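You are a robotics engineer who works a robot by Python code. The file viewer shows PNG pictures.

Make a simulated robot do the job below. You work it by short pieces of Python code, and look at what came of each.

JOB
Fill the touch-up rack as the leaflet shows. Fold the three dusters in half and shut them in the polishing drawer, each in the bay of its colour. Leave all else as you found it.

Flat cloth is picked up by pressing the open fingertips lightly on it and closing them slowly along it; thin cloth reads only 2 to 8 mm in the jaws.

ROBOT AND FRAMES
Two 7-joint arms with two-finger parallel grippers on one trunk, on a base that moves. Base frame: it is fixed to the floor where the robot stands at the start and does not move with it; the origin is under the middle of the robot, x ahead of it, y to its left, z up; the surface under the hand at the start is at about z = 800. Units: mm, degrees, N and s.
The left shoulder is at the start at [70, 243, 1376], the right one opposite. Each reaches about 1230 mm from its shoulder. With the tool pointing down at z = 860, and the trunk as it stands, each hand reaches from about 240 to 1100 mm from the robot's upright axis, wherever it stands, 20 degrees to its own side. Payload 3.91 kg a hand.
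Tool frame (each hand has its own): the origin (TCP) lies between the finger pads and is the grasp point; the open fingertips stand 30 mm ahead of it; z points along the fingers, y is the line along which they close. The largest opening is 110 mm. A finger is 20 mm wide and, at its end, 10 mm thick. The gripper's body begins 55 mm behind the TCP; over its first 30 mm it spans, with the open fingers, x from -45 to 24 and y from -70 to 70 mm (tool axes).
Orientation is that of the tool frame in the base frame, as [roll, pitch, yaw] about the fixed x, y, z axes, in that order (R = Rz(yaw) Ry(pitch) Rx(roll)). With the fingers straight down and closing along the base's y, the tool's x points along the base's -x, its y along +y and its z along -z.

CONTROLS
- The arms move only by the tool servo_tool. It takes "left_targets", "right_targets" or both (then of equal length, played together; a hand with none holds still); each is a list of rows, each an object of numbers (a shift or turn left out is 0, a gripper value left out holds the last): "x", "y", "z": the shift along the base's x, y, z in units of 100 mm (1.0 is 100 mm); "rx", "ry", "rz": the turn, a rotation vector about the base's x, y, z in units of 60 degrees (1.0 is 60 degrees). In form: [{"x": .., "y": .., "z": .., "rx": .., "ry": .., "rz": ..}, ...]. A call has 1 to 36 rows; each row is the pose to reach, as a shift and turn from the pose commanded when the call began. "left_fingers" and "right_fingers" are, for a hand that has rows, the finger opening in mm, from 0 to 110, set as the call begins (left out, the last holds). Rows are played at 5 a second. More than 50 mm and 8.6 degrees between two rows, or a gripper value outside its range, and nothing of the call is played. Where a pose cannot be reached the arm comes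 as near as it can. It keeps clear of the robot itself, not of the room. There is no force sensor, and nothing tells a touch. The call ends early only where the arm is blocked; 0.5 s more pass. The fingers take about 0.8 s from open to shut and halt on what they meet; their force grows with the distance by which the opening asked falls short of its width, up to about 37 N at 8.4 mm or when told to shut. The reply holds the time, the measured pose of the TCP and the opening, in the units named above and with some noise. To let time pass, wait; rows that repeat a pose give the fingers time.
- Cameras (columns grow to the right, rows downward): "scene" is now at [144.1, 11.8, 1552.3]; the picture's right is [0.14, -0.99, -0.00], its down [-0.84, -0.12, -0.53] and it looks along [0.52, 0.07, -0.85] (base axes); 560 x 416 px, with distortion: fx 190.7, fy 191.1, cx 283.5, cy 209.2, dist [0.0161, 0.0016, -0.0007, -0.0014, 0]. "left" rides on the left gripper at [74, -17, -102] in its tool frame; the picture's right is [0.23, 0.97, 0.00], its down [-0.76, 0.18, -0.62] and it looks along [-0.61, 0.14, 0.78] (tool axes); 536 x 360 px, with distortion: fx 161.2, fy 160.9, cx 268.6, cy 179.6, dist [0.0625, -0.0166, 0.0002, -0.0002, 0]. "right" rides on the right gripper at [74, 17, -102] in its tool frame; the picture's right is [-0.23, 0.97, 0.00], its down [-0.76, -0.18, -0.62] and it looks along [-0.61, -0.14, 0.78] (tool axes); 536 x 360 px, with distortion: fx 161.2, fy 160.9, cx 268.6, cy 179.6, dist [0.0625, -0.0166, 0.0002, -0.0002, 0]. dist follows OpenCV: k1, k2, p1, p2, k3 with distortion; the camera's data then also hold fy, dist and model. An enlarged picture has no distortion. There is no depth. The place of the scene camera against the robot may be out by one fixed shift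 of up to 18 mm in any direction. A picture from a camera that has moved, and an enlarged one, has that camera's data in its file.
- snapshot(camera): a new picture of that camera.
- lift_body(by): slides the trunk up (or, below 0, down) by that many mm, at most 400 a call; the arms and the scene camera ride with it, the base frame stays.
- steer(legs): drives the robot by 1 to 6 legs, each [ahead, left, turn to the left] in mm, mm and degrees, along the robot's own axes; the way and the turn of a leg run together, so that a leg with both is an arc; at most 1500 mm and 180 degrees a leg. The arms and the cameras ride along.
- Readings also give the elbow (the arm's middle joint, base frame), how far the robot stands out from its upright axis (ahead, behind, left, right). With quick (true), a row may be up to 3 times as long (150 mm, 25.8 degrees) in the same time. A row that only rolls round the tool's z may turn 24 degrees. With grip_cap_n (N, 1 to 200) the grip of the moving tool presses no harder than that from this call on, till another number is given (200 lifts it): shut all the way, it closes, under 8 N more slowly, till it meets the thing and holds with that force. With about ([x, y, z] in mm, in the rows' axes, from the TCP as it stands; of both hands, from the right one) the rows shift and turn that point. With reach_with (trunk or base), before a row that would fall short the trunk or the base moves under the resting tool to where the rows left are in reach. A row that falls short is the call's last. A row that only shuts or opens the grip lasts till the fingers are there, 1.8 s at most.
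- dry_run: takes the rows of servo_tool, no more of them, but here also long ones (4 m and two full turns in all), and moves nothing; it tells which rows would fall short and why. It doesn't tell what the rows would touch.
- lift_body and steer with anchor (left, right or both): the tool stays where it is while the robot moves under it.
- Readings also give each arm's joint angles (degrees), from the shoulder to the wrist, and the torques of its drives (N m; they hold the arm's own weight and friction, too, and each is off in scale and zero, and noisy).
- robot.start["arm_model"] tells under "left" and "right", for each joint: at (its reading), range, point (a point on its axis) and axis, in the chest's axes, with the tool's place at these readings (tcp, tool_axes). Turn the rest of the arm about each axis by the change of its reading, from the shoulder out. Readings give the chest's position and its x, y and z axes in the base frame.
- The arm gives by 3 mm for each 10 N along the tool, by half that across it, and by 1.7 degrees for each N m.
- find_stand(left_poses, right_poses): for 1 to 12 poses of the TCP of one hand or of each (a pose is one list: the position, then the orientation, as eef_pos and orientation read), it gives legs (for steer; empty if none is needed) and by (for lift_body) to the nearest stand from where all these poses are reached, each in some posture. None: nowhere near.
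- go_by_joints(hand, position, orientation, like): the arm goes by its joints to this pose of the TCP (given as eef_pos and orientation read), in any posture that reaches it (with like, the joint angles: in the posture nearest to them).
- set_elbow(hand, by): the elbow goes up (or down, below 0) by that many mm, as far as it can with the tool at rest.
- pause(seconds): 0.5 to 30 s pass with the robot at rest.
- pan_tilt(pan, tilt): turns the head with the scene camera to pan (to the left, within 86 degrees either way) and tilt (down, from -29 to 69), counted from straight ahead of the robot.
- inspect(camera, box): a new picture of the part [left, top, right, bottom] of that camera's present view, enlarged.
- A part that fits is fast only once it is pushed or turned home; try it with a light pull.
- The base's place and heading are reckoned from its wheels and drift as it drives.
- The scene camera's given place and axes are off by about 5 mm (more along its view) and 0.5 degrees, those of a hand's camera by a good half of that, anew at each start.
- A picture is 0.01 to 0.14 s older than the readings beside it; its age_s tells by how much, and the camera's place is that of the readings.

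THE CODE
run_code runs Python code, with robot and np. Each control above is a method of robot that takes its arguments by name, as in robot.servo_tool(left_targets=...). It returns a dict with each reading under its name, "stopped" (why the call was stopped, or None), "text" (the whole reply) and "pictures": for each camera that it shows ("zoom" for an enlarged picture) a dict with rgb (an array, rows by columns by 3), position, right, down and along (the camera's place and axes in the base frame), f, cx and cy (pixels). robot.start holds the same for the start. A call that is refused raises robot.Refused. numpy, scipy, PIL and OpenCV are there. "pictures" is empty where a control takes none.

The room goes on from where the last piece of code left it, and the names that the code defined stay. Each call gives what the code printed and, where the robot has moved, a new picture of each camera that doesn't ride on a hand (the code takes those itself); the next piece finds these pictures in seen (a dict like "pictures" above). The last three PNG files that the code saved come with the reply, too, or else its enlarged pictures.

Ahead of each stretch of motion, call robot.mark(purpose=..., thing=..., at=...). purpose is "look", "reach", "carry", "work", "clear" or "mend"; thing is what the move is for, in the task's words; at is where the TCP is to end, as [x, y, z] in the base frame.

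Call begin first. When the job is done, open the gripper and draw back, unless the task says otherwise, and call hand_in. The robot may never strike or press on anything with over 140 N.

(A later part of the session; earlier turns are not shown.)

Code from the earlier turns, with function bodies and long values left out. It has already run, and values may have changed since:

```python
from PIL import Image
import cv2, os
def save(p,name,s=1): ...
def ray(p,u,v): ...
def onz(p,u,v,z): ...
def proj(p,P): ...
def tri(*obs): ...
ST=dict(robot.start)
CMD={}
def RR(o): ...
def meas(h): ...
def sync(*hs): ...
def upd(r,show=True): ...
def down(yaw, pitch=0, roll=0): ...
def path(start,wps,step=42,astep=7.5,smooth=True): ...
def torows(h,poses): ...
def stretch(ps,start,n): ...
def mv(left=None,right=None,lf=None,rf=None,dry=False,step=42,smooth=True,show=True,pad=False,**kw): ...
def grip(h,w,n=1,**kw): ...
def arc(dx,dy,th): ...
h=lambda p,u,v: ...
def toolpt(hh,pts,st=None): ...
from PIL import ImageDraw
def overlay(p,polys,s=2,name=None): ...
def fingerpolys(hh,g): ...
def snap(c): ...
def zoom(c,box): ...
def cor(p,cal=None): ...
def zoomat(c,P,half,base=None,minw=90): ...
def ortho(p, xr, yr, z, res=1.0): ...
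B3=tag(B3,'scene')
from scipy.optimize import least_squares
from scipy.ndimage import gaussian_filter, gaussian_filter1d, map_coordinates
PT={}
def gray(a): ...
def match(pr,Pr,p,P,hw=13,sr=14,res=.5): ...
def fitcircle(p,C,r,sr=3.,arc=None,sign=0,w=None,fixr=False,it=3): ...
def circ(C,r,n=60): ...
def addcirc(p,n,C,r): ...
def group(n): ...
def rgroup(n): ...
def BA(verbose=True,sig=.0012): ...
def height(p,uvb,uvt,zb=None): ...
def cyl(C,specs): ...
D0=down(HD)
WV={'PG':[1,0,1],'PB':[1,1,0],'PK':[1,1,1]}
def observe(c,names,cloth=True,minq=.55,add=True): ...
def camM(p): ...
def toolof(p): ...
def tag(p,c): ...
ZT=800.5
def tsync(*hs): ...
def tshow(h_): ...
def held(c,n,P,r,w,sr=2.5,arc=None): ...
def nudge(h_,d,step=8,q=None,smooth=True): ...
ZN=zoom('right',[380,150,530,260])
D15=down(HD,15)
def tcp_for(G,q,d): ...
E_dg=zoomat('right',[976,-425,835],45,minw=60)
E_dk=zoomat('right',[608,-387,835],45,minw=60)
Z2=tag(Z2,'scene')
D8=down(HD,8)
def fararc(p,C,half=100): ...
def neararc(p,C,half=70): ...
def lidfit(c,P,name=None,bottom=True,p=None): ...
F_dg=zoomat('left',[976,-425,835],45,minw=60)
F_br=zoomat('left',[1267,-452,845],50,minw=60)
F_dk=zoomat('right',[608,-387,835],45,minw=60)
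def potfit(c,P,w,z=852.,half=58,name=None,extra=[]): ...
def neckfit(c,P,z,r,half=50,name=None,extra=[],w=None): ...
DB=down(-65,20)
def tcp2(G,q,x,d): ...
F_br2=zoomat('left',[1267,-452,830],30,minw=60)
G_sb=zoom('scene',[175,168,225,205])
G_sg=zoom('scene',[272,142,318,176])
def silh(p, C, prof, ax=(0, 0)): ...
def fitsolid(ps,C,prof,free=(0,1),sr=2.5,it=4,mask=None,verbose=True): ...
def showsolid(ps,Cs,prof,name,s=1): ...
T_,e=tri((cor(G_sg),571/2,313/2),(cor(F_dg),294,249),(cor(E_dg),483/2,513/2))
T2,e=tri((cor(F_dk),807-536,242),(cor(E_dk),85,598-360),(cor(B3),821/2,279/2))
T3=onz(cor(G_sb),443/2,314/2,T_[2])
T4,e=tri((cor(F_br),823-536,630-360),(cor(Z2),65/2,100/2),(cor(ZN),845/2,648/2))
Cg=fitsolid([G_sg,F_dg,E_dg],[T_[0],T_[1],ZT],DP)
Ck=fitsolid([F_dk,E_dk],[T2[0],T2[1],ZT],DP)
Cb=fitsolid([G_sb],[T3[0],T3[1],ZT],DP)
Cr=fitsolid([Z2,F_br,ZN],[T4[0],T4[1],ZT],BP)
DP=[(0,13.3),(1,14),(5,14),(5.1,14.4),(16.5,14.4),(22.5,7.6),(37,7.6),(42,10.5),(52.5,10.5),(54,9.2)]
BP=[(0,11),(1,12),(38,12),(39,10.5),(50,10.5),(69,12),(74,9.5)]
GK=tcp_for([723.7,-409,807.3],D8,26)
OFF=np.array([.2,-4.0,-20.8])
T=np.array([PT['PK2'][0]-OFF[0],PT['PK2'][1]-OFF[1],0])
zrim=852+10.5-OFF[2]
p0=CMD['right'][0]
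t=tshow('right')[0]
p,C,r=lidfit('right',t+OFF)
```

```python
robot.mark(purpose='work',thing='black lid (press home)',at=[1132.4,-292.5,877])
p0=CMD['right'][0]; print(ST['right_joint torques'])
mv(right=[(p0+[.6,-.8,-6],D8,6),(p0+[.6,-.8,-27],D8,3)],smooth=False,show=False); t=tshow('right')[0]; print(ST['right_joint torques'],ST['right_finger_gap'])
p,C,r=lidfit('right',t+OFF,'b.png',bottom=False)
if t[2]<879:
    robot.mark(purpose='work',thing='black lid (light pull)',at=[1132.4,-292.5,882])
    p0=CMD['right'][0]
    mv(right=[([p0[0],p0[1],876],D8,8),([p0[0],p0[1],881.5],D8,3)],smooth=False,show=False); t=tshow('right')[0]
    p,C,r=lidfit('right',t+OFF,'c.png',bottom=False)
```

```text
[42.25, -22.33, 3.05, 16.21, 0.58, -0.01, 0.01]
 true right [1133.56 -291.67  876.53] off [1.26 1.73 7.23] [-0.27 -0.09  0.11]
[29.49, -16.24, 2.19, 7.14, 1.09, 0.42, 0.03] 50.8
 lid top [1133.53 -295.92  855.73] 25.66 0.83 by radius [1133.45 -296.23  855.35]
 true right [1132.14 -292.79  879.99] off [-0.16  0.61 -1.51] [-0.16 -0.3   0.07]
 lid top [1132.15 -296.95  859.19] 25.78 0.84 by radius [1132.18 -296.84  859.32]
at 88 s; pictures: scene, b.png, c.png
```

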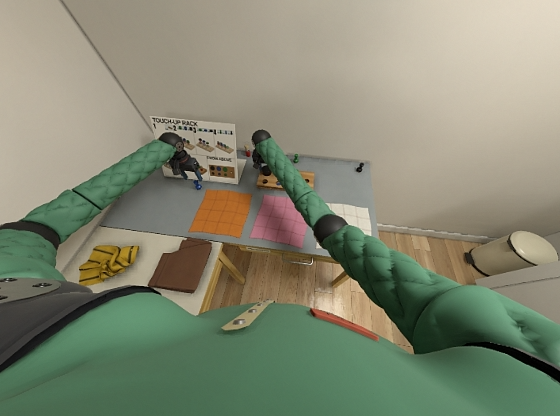

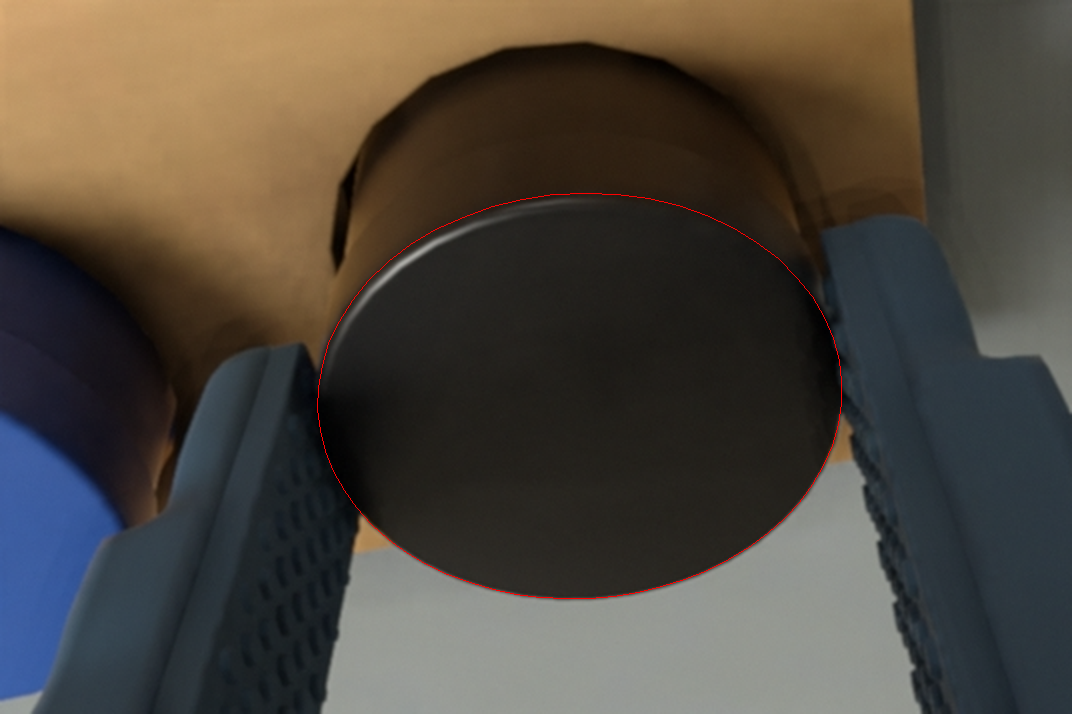

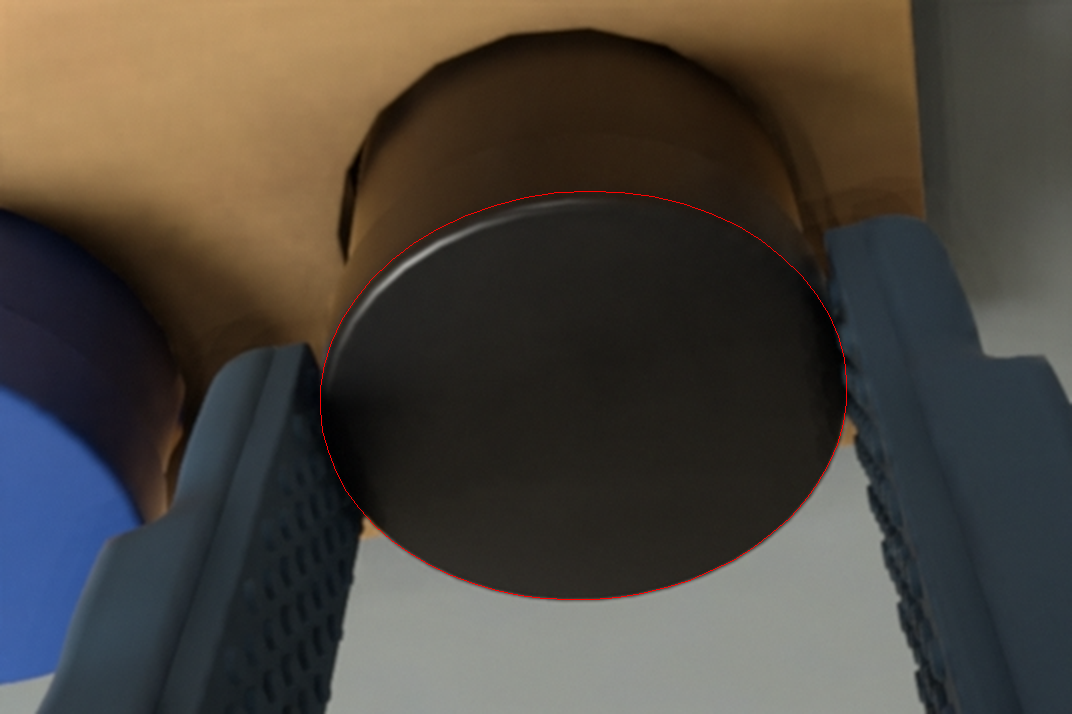

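```python
def bright(p,g=.5):
    q=dict(p); q['rgb']=255*(p['rgb']/255.)**g; return q
save(bright(zoomat('scene',[1110,-295,845],40,minw=45)),'a.png',2)
save(bright(zoomat('left',[1132,-297,845],30,minw=45)),'b.png',2)
save(bright(zoomat('right',[1132,-275,845],18,minw=45)),'c.png',2)
```

```text
at 88 s; pictures: a.png, b.png, c.png
```

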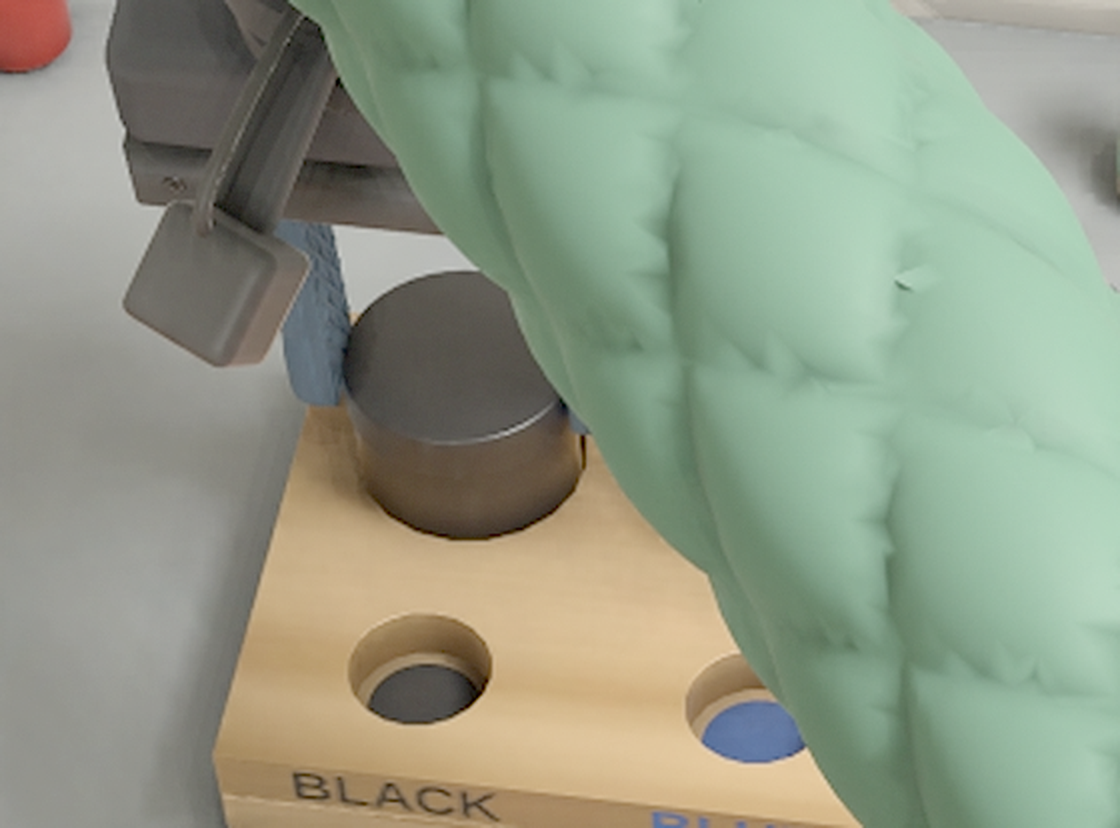

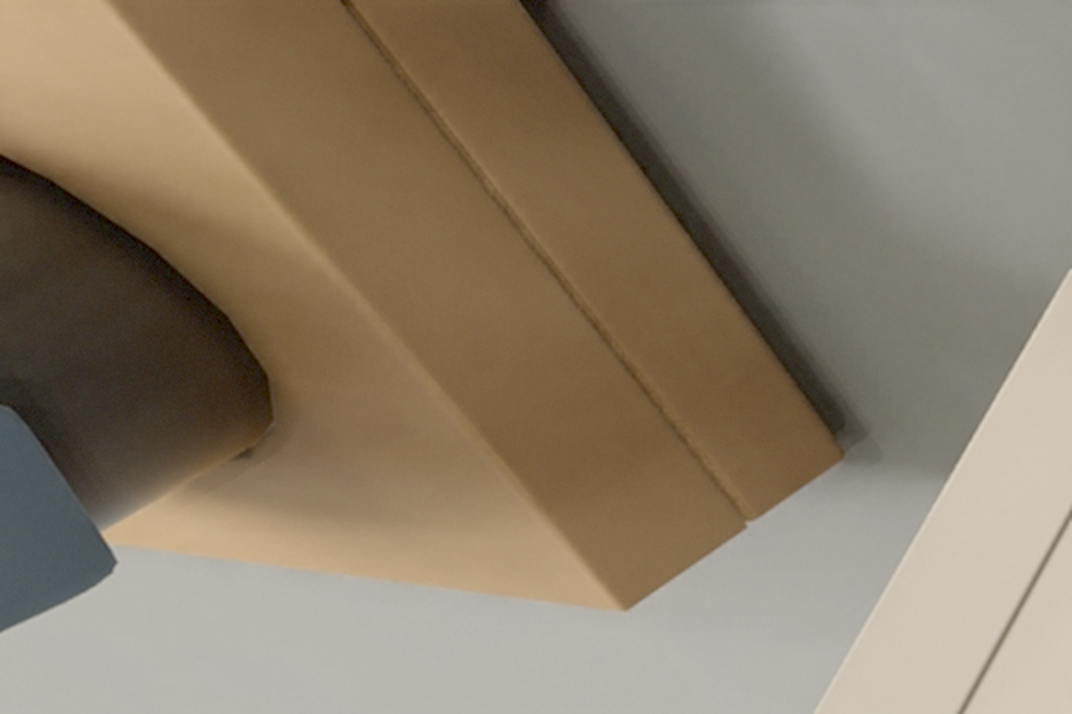

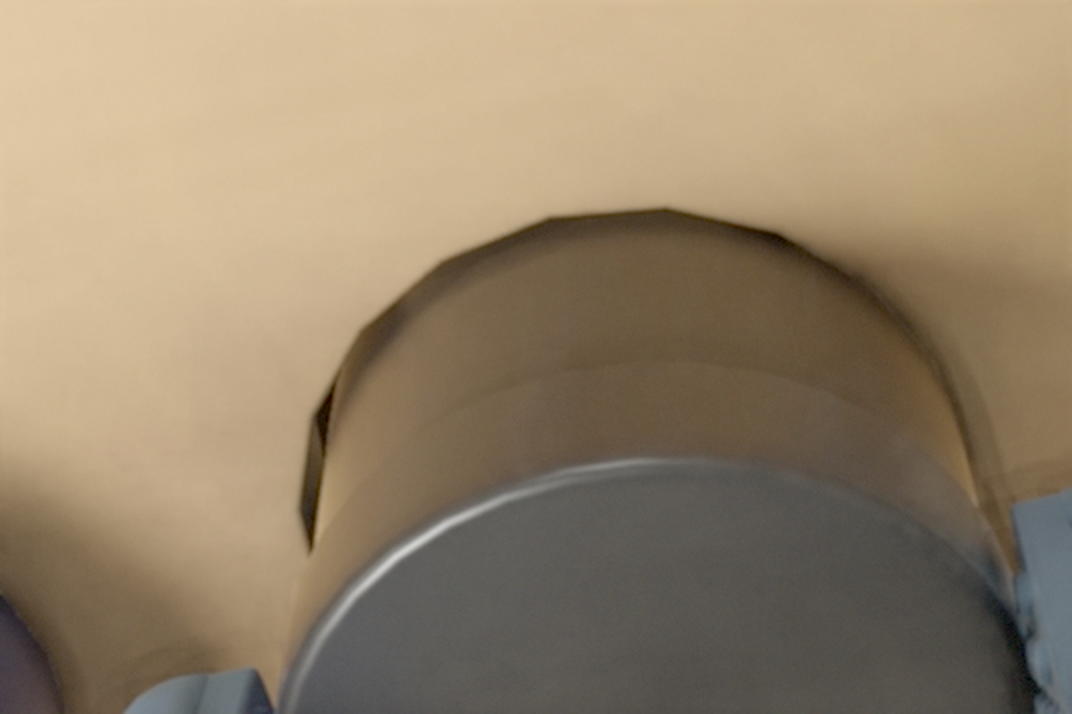

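```python
robot.mark(purpose='carry',thing='black pot with its lid (back on its floor)',at=[1132.4,-292.5,876])
p0=CMD['right'][0]
mv(right=[([p0[0],p0[1],874],D8,4)],smooth=False,show=False); t=tshow('right')[0]
robot.mark(purpose='clear',thing='black lid',at=[1132,-292,925])
grip('right',66)
G=tcp_for([Cg[0],Cg[1],847.5],D15,14); print(G)
robot.mark(purpose='reach',thing='green dauber',at=list(G))
p0=CMD['right'][0]
mv(right=[(p0+[0,0,48],D8,30),(G+[15,15,62],D15),(G+[0,0,40],D15,20)]); tshow('right')
p=zoomat('right',[Cg[0],Cg[1],828],35,minw=60); Cg2=fitsolid([p],Cg,DP); fitsolid([p],Cg,DP,free=(0,1,2)); showsolid([p],[Cg2],DP,'a.png',2)
```

```text
true right [1131.87 -292.99  876.75] off [-0.43  0.41  2.75] [-0.28 -0.34  0.11]
grip right 66 -> 66.0 None
[ 978. -419.  861.]
t 93.0 stopped None
  left [1484.6, -176.6, 905.2] [-180.0, 0.1, 86.9] gap 65.9 elbow [1626.8, 311.5, 1170.8] err [1.1 0.4 0.2]
  right [977.3, -417.7, 901.0] [179.6, 15.0, 87.4] gap 66.0 elbow [761.7, 96.3, 1095.0] err [-0.7  1.3 -0. ]
 true right [ 978.05 -418.7   902.5 ] off [0.02 0.35 1.48] [ 0.01 -0.39  0.15]
 solid [ 977.5  -423.43  800.5 ] inl 0.9
 solid [ 977.6  -423.09  800.95] inl 0.9
at 93 s; pictures: scene, a.png
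```

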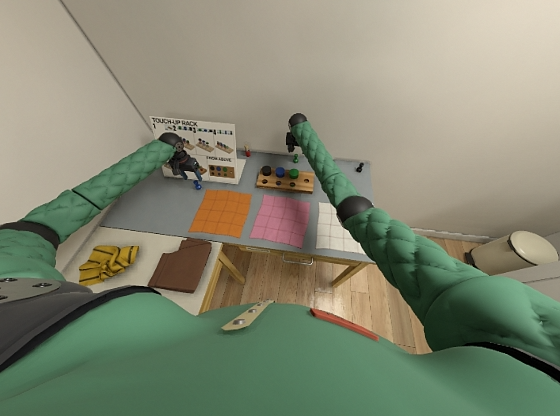

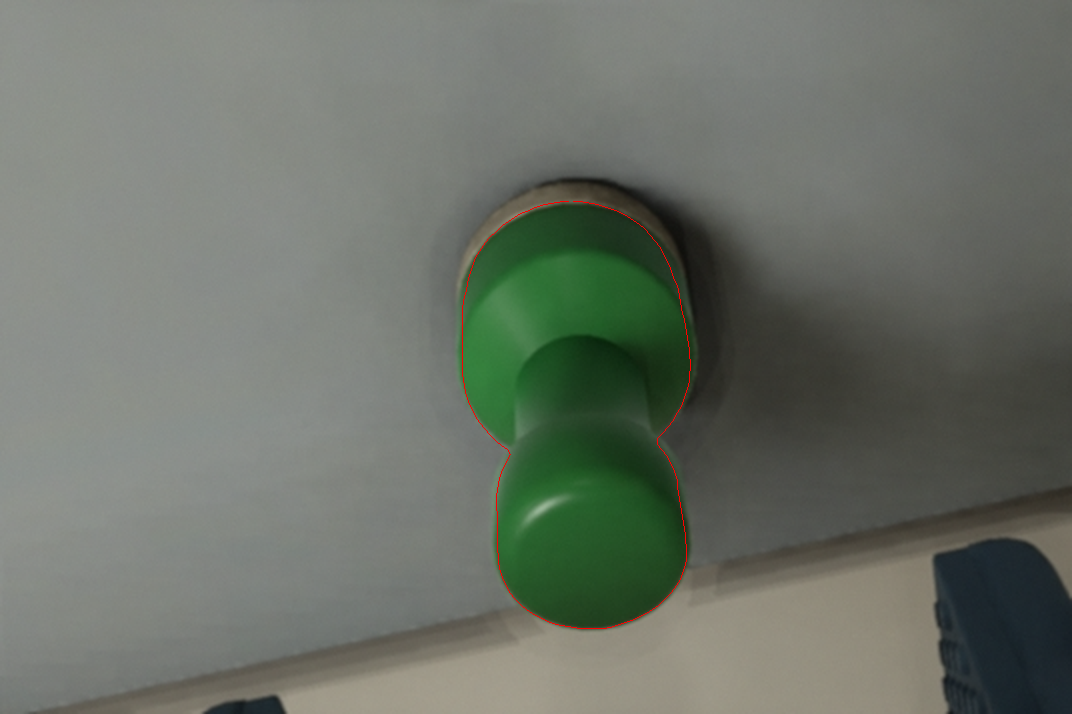

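```python
for pp,C0 in ((G_sb,Cb),(G_sg,Cg),(p,Cg2)):
    for z_,r_,w_ in ((0,15,[-1,-1,-1]),(5,14.7,[1,0,0])):
        C,r,q=fitcircle(pp,C0+[0,0,z_],r_,sr=2,arc=neararc(pp,C0,85),w=w_); print(pp['cam'],z_,C,round(r,2),round(q,2))
DP=[(0,14.6),(.7,15),(5,15),(5.1,14.9),(16.5,14.9),(22.5,7.7),(37,7.7),(42,10.6),(52.3,10.6),(53.8,9.3)]
Cg2=fitsolid([p],Cg2+[0,1,0],DP); fitsolid([p],Cg2,DP,free=(0,1,2))
pol=cyl(Cg2,[(ZT,15,'red'),(ZT+5,15,'yellow'),(ZT+16.5,14.9,'cyan'),(ZT+22.5,7.7,'cyan'),(ZT+52.5,10.3,'red')]); overlay(cor(p),pol,2,'a.png')
Cb=fitsolid([G_sb],Cb,DP);overlay(cor(G_sb),cyl(Cb,[(ZT,15,'red'),(ZT+5,15,'yellow'),(ZT+16.5,14.9,'cyan'),(ZT+22.5,7.7,'cyan'),(ZT+52.5,10.3,'red')]),3).crop((450,350,1050,850)).save('b.png')
```

```text
scene 0 [1484.5 -178.   800.5] 14.53 0.91
scene 5 [1484.4 -178.   805.5] 14.66 0.98
scene 0 [ 977.4 -424.   800.5] 14.46 0.74
scene 5 [ 977.2 -424.1  805.5] 14.6 0.75
right 0 [ 977.8 -423.   800.5] 15.22 0.93
right 5 [ 977.8 -422.7  805.5] 14.93 0.89
 solid [ 977.66 -423.54  800.5 ] inl 0.83
 solid [ 977.08 -425.71  798.11] inl 0.84
 solid [1484.68 -177.89  800.5 ] inl 0.84
at 93 s; pictures: a.png, b.png
```

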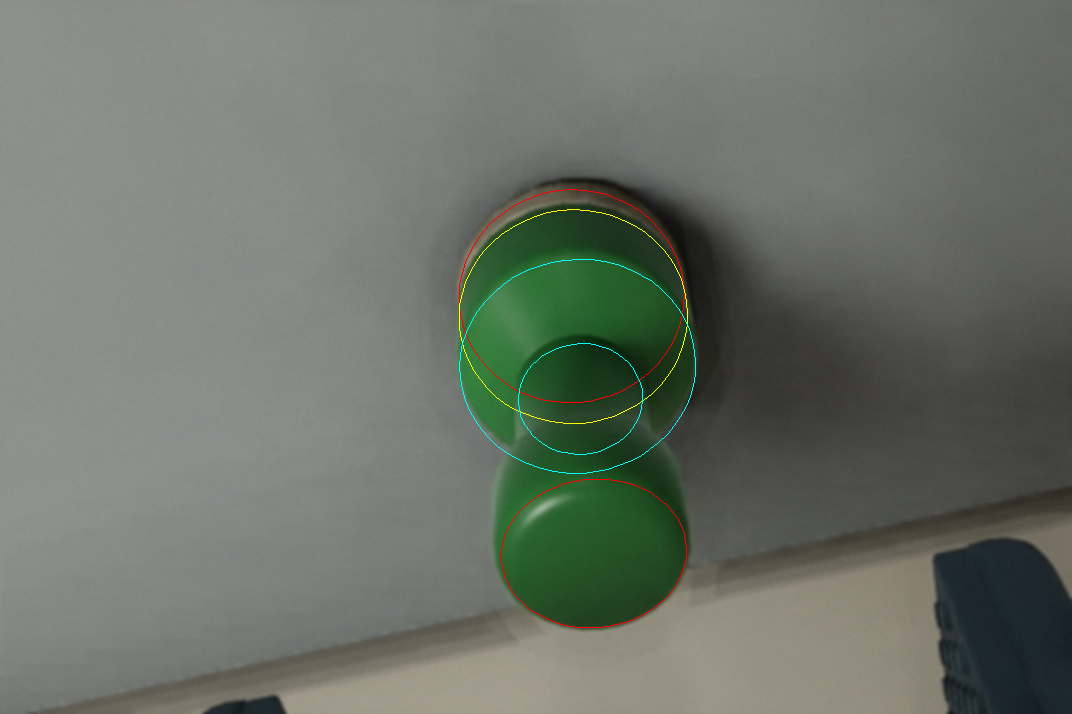

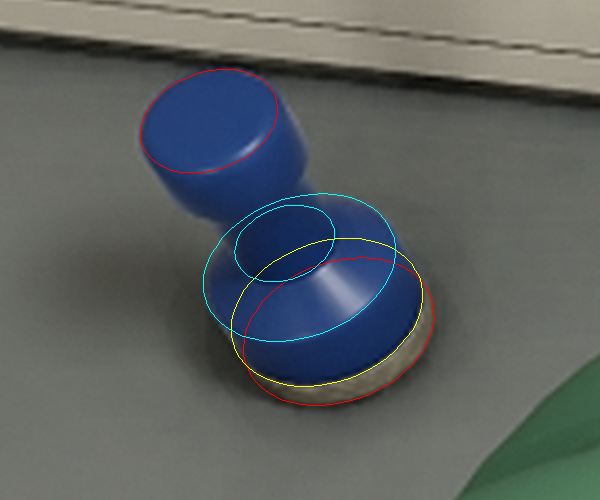

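```python
DP=[(0,14.6),(.7,15),(5,15),(5.1,14.9),(16.5,14.9),(22,8),(37,8),(42,10.8),(53.3,10.8),(55,9.3)]
Cg2=np.array([977.8,-422.8,ZT]); G=tcp_for([Cg2[0],Cg2[1]-.4,847.5],D15,14)
mv(right=[(G,D15,20)],rf=46,show=False)
grip('right',0); t=tshow('right')[0]
def footfit(c,C0,name=None,extra=[]):
    p=zoomat(c,np.array(C0)+[0,0,8],24,minw=50)
    C,r,q=fitcircle(p,np.array(C0)+[0,0,5],14.9,sr=2,arc=neararc(p,C0,75),w=[1,0,0] if DC!='b' else [1,1,0],fixr=True); C=C-[0,0,5]
    with np.printoptions(precision=2): print(' foot',C,round(q,2))
    if name: overlay(cor(p),[(circ(C+[0,0,5],14.9),'yellow'),(circ(C,15),'cyan')]+extra,2,name)
    return C
DC='g'; C=footfit('right',Cg2,'c.png'); OFF=C-t; print(OFF)
assert 17<ST['right_finger_gap']<24
T=np.array([PT['hg'][0]-OFF[0],PT['hg'][1]-OFF[1]-.3,0]); zin=814.3-OFF[2]
robot.mark(purpose='carry',thing='green dauber',at=[T[0],T[1],zin])
p0=CMD['right'][0]
mv(right=[(p0+[0,10,60],D15,30),([p0[0],-360,940],D15),(T+[0,-8,938],D15),(T+[0,0,905],D15,25),(T+[0,0,zin+19],D15,8)],show=False); t=tshow('right')[0]
b=observe('right',['ht','hb'],cloth=False,add=False)
C=footfit('right',t+OFF,'b.png',[(circ(PT['hg'],15.8),'red')]); print(PT['hg'])
```

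```text
grip right 0 -> 20.5 None
 true right [ 977.88 -418.35  860.32] off [-0.1   1.23 -0.7 ] [-0.32 -0.21  0.14]
 foot [ 977.15 -422.38  800.5 ] 0.98
[ -0.7  -4.  -59.8]
 true right [ 985.33 -221.31  894.11] off [0.41 1.32 0.99] [-0.2  -0.25  0.2 ]
  ht d [1.35 0.5 ] r 13.69 q 0.99 
  hb d [ 1.48 -0.11] r 15.75 q 0.97 
 foot [ 984.76 -225.25  834.29] 1.0
[ 984.2 -226.4  828. ]
at 99 s; pictures: scene, c.png, a.png, b.png
```

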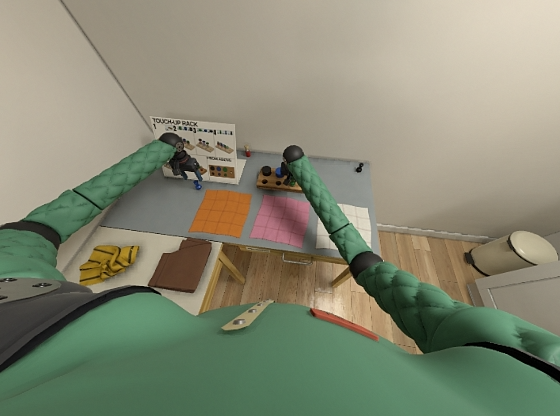

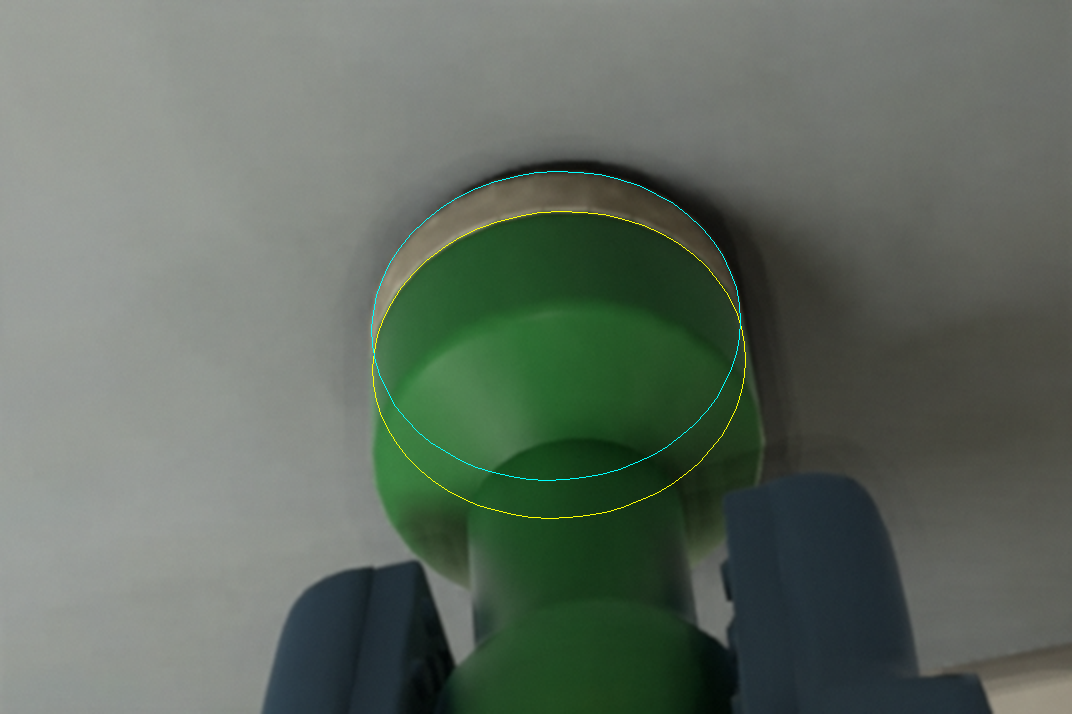

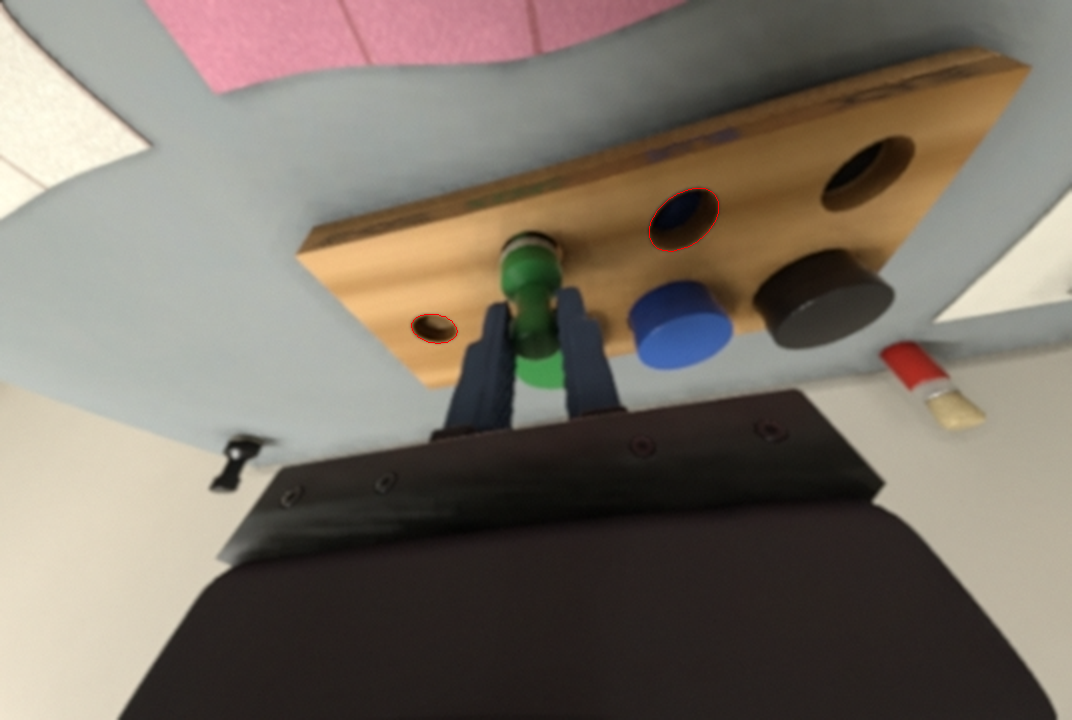

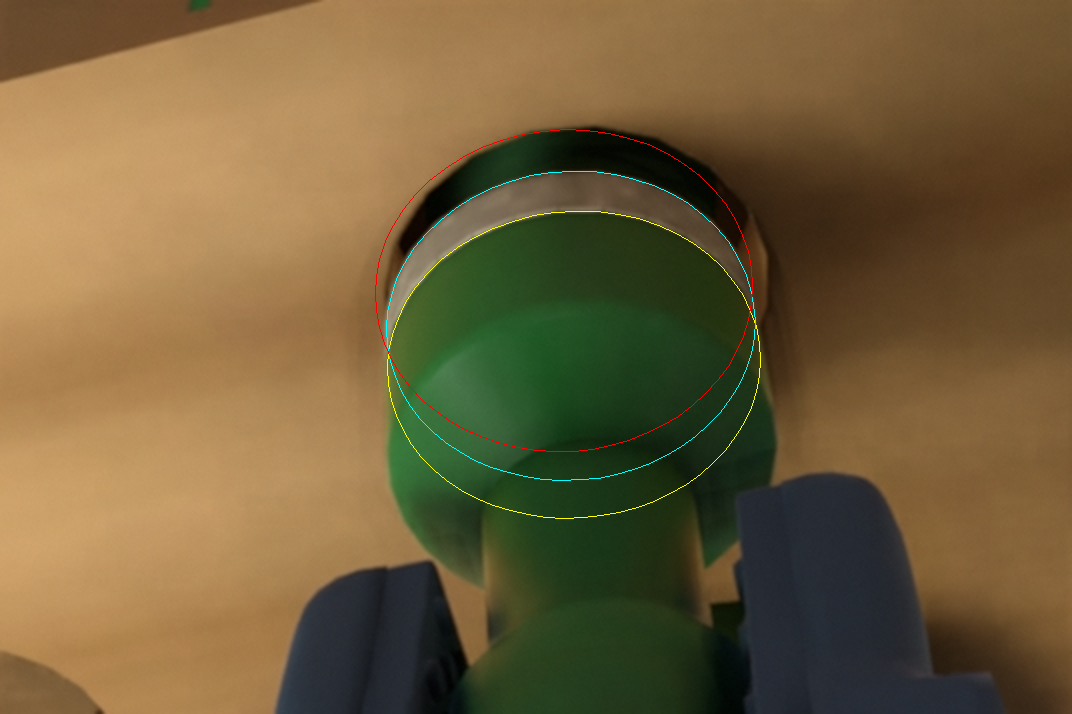

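```python
def holefit(c,P,r=15.8,half=65):
    p=zoomat(c,P,r+8,minw=50); C,r_,q=fitcircle(p,P,r,sr=2.2,arc=neararc(p,P,half),w=[1,1,1],fixr=True)
    with np.printoptions(precision=2): print(' hole',C,round(q,2))
    return C,q
Hh,q=holefit('right',PT['hg']); e=(Hh-C)[:2]; print(e)
p0=CMD['right'][0]; Q=CMD['right'][1]
mv(right=[(p0+[e[0],e[1],-3],Q),(p0+[e[0],e[1],-4],Q),([p0[0]+e[0],p0[1]+e[1],zin-1.5],Q,4)],smooth=False,show=False); t=tshow('right')[0]; print(zin,ST['right_joint torques'])
save(zoomat('right',PT['hg']+[0,0,15],30,minw=60),'a.png',2)
```

```text
hole [ 985.26 -226.44  827.99] 1.0
[ 0.5 -1.2]
 true right [ 985.54 -221.94  875.22] off [0.12 1.88 2.6 ] [-0.39 -0.27  0.12]
874.1226222828917 [32.39, -10.71, 4.86, 13.6, 0.6, -0.09, 0.01]
at 100 s; pictures: scene, a.png
```

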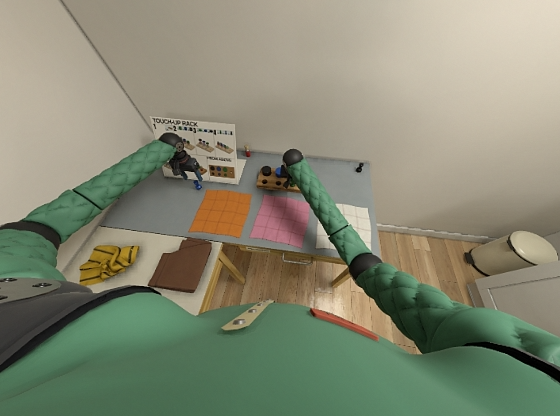

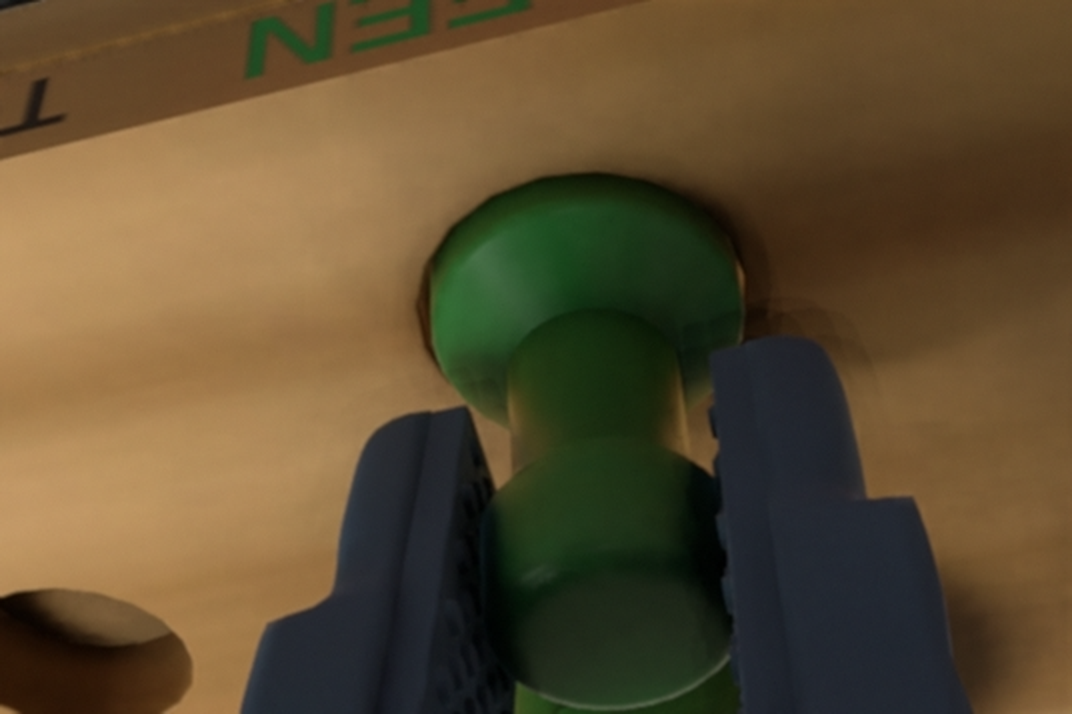

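```python
pl=zoomat('left',[Cb[0],Cb[1],828],35,minw=60); Cb2=fitsolid([pl],Cb,DP); DC='b'; Cb3=footfit('left',Cb2)
robot.mark(purpose='clear',thing='green dauber',at=[985,-222,925])
grip('right',46)
GB=tcp_for([(Cb2[0]+Cb3[0])/2-.5,(Cb2[1]+Cb3[1])/2-.7,847.5],D0,12)
GK=tcp_for([613.5,-381.5,847.5],D8,13)
robot.mark(purpose='reach',thing='blue dauber',at=list(GB))
p0=CMD['right'][0]
mv(right=[(p0+[0,0,52],D15,30),(GK+[30,15,68],D8),(GK+[0,0,42],D8,20)],left=[(GB+[0,0,15],D0,5),(GB,D0,3)],lf=46,show=False); tshow('right')
grip('left',0); t=tshow('left')[0]
C=footfit('left',Cb3,'c.png'); OFF=C-t; print(OFF)
assert 17<ST['left_finger_gap']<24
T=np.array([PT['hb'][0]-OFF[0],PT['hb'][1]-OFF[1]-.5,0]); zin=815-OFF[2]
robot.mark(purpose='carry',thing='blue dauber',at=[T[0],T[1],zin])
p0=CMD['left'][0]
mv(left=[(p0+[-8,6,45],D0,30),([1260,-170,915],D0),([1100,-205,915],D0),(T+[0,0,908],D0,25),(T+[0,0,zin+18],D0,8)],show=False); t=tshow('left')[0]
b=observe('left',['ht','hk'],cloth=False,add=False)
C=footfit('left',t+OFF,'b.png',[(circ(PT['hb'],15.8),'red')]); Hh,q=holefit('left',PT['hb'],half=55); print(PT['hb'],(Hh-C)[:2])
```

```text
solid [1483.91 -177.06  800.5 ] inl 0.88
 foot [1484.05 -178.05  800.5 ] 0.9
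grip right 46 -> 45.5 None
 true right [ 613.47 -379.16  902.03] off [-0.12  0.54 -0.35] [-0.24  0.04 -0.09]
grip left 0 -> 20.6 None
 true left [1485.4  -177.05  859.55] off [1.91 1.2  0.05] [ 0.07  0.22 -0.22]
 foot [1485.21 -175.47  800.5 ] 0.96
[ -0.2   1.6 -59.1]
 true left [1060.1  -232.24  892.13] off [0.64 0.09 0.08] [ 0.03  0.16 -0.23]
  ht d [-0.82 -0.29] r 13.78 q 1.0 
  hk d [-1.88  0.99] r 15.7 q 1.0 
 foot [1060.01 -230.68  833.08] 0.88
 hole [1057.7  -229.82  827.95] 0.97
[1059.3 -230.3  828. ] [-2.3  0.9]
at 111 s; pictures: scene, c.png, a.png, b.png
```

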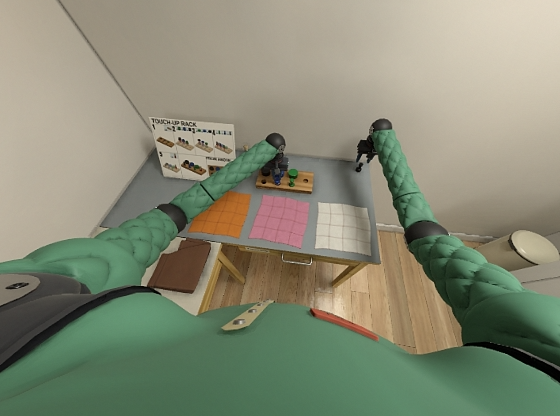

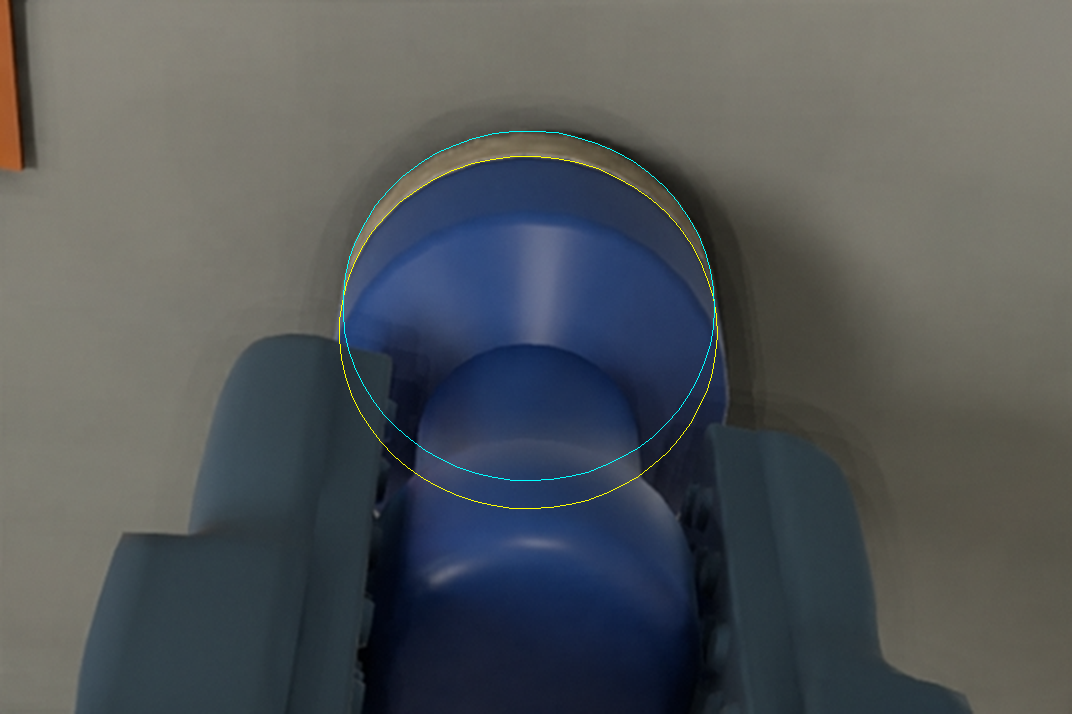

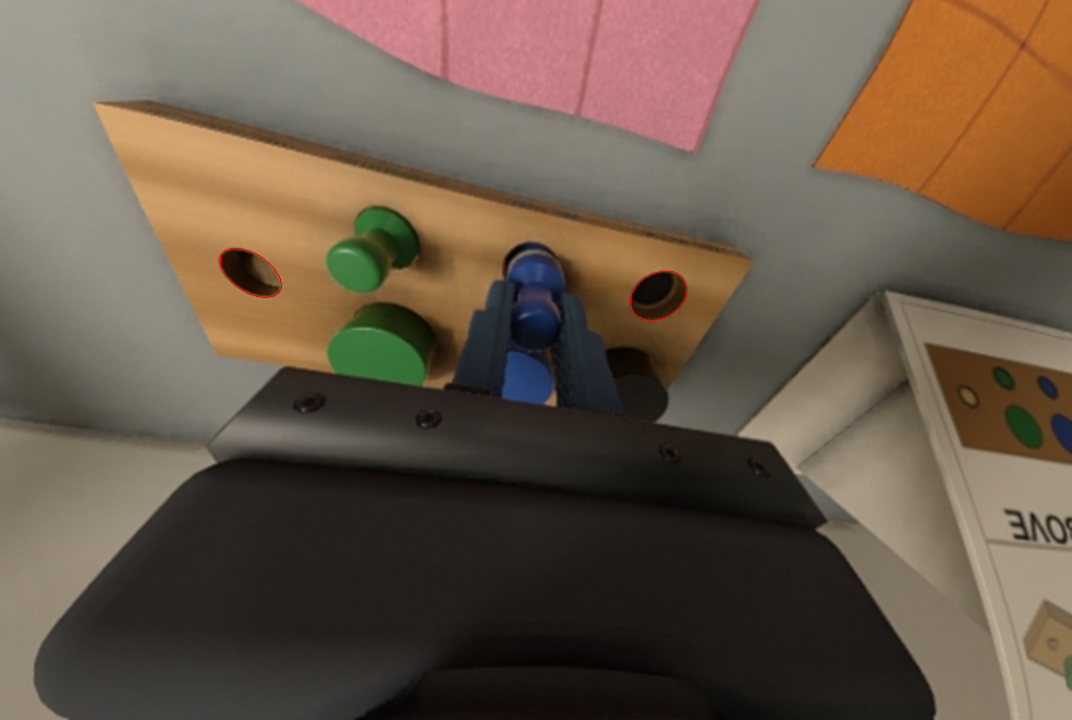

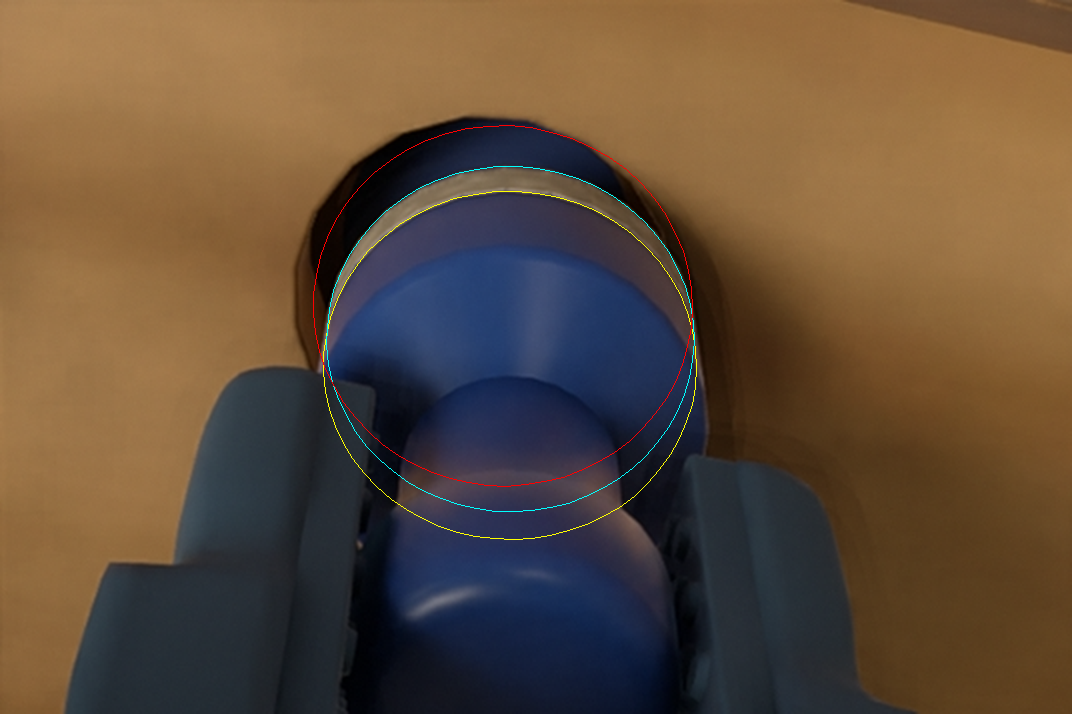

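```python
e=(Hh-C)[:2]; nudge('left',[e[0],e[1],-2.5],smooth=False); t=tshow('left')[0]
C=footfit('left',t+OFF,'b.png',[(circ(Hh,15.8),'red')]); Hh,q=holefit('left',Hh,half=55); e=(Hh-C)[:2]; print(e)
if np.linalg.norm(e)<1.0:
    p0=CMD['left'][0]; Q=CMD['left'][1]
    mv(left=[(p0+[e[0]*.7,e[1]*.7,-1],Q),([p0[0]+e[0]*.7,p0[1]+e[1]*.7,zin-1.5],Q,4)],smooth=False,show=False); t=tshow('left')[0]; print(zin)
    save(zoomat('left',PT['hb']+[0,0,15],30,minw=60),'a.png',2)
```

```text
true left [1058.58 -230.6   889.36] off [ 1.42  0.87 -0.2 ] [ 0.1   0.06 -0.22]
 foot [1058.58 -228.99  830.3 ] 0.9
 hole [1058.98 -229.95  827.95] 0.89
[ 0.4 -1. ]
at 111 s; pictures: scene, b.png
```

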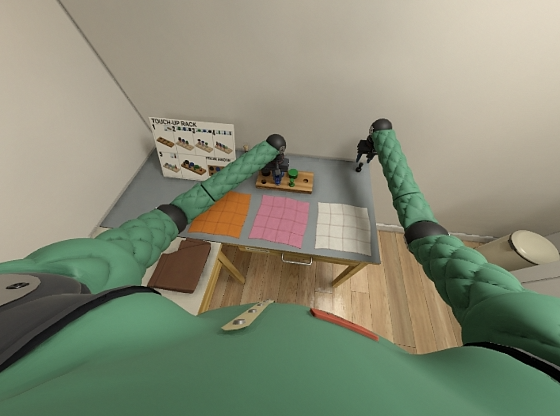

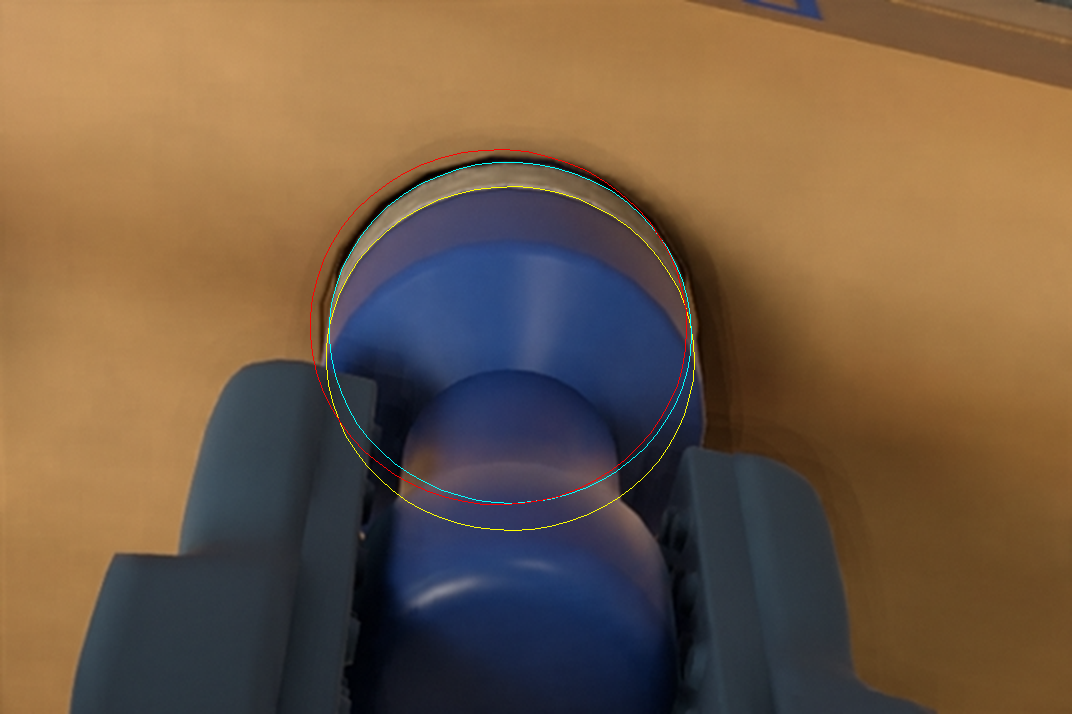

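```python
p0=CMD['left'][0]; Q=CMD['left'][1]
mv(left=[(p0+[.2,-1.,-.5],Q),([p0[0]+.2,p0[1]-1.,zin-1.5],Q,4)],smooth=False,show=False); t=tshow('left')[0]; print(zin)
save(zoomat('left',PT['hb']+[0,0,15],30,minw=60),'a.png',2)
# clearance model for the brush grasp
def box(x,y,z,n=5): return np.array([[a,b,c] for a in np.linspace(*x,n) for b in np.linspace(*y,n) for c in np.linspace(*z,n)])
def handpts(hh,gap=46):
    s=-1 if hh=='left' else 1
    return np.vstack([box((-45,24),(-62,62),(-85,-55),7),box((-45,30),(-58,58),(-135,-85),7),box((-10,10),(gap/2,gap/2+12),(0,30)),box((-10,10),(-gap/2-12,-gap/2),(0,30)),box((-12,12),(gap/2,gap/2+20),(-55,0)),box((-12,12),(-gap/2-20,-gap/2),(-55,0)),box((62,98),(17*s-18,17*s+18),(-128,-92))])
def segd(P,a,b):
    a=np.array(a,float);b=np.array(b,float); t=np.clip((P-a)@(b-a)/((b-a)@(b-a)),0,1); return np.linalg.norm(P-a-t[:,None]*(b-a),axis=1)
ex=np.array([.9988,-.049,0])
def leafd(P):
    a=np.array([1281.2,-219.7,802.5]); v=np.array([1273.9,-369.2,1063.3])-a; u=np.clip((P-a)@ex,0,330); w=np.clip((P-a)@v/(v@v),0,1)
    return np.linalg.norm(P-a-u[:,None]*ex-w[:,None]*v,axis=1)
def cyld(P,c,r,zt): return np.hypot(np.maximum(np.linalg.norm(P[:,:2]-c,axis=1)-r,0),np.maximum(P[:,2]-zt,0))
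def clear(hh,p,q,elbow):
    P=p+q.apply(handpts(hh)); w=p+q.apply([0,0,-190]); F=w+np.linspace(0,1,40)[:,None]*(np.array(elbow)-w)
    wall=lambda P:P[:,1]-(-484-.049*(P[:,0]-1267))
    return dict(wall=min(wall(P).min(),wall(F).min()-48),leaf=min(leafd(P).min(),leafd(F).min()-50),pot=min(cyld(P,[1132,-297],26,857).min(),cyld(P,[1134,-234],11,870).min()),table=P[:,2].min()-ZT)
for hd in(-45,-55,-65,-75):
    for ln in(30,35,40,45):
        q=down(hd,ln); G=tcp_for([Cr[0],Cr[1],833],q,19); print(hd,ln,{k:round(float(v)) for k,v in clear('left',G,q,[1375,110,1085]).items()})
```

```text
true left [1058.84 -231.84  874.25] off [1.48 0.64 1.7 ] [ 0.02  0.1  -0.2 ]
874.053922056888
-45 30 {'wall': -11, 'leaf': 16, 'pot': 43, 'table': 18}
-45 35 {'wall': -6, 'leaf': 26, 'pot': 33, 'table': 18}
-45 40 {'wall': -1, 'leaf': 36, 'pot': 23, 'table': 18}
-45 45 {'wall': 0, 'leaf': 37, 'pot': 12, 'table': 18}
-55 30 {'wall': -3, 'leaf': 7, 'pot': 42, 'table': 18}
-55 35 {'wall': 3, 'leaf': 17, 'pot': 32, 'table': 18}
-55 40 {'wall': 3, 'leaf': 26, 'pot': 21, 'table': 18}
-55 45 {'wall': 3, 'leaf': 29, 'pot': 9, 'table': 18}
-65 30 {'wall': 6, 'leaf': -4, 'pot': 40, 'table': 18}
-65 35 {'wall': 7, 'leaf': 4, 'pot': 31, 'table': 18}
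-65 40 {'wall': 7, 'leaf': 12, 'pot': 21, 'table': 18}
-65 45 {'wall': 7, 'leaf': 19, 'pot': 11, 'table': 18}
-75 30 {'wall': 12, 'leaf': -18, 'pot': 49, 'table': 18}
-75 35 {'wall': 12, 'leaf': -12, 'pot': 43, 'table': 18}
-75 40 {'wall': 12, 'leaf': -6, 'pot': 37, 'table': 18}
-75 45 {'wall': 11, 'leaf': 0, 'pot': 33, 'table': 18}
at 113 s; pictures: scene, a.png
```

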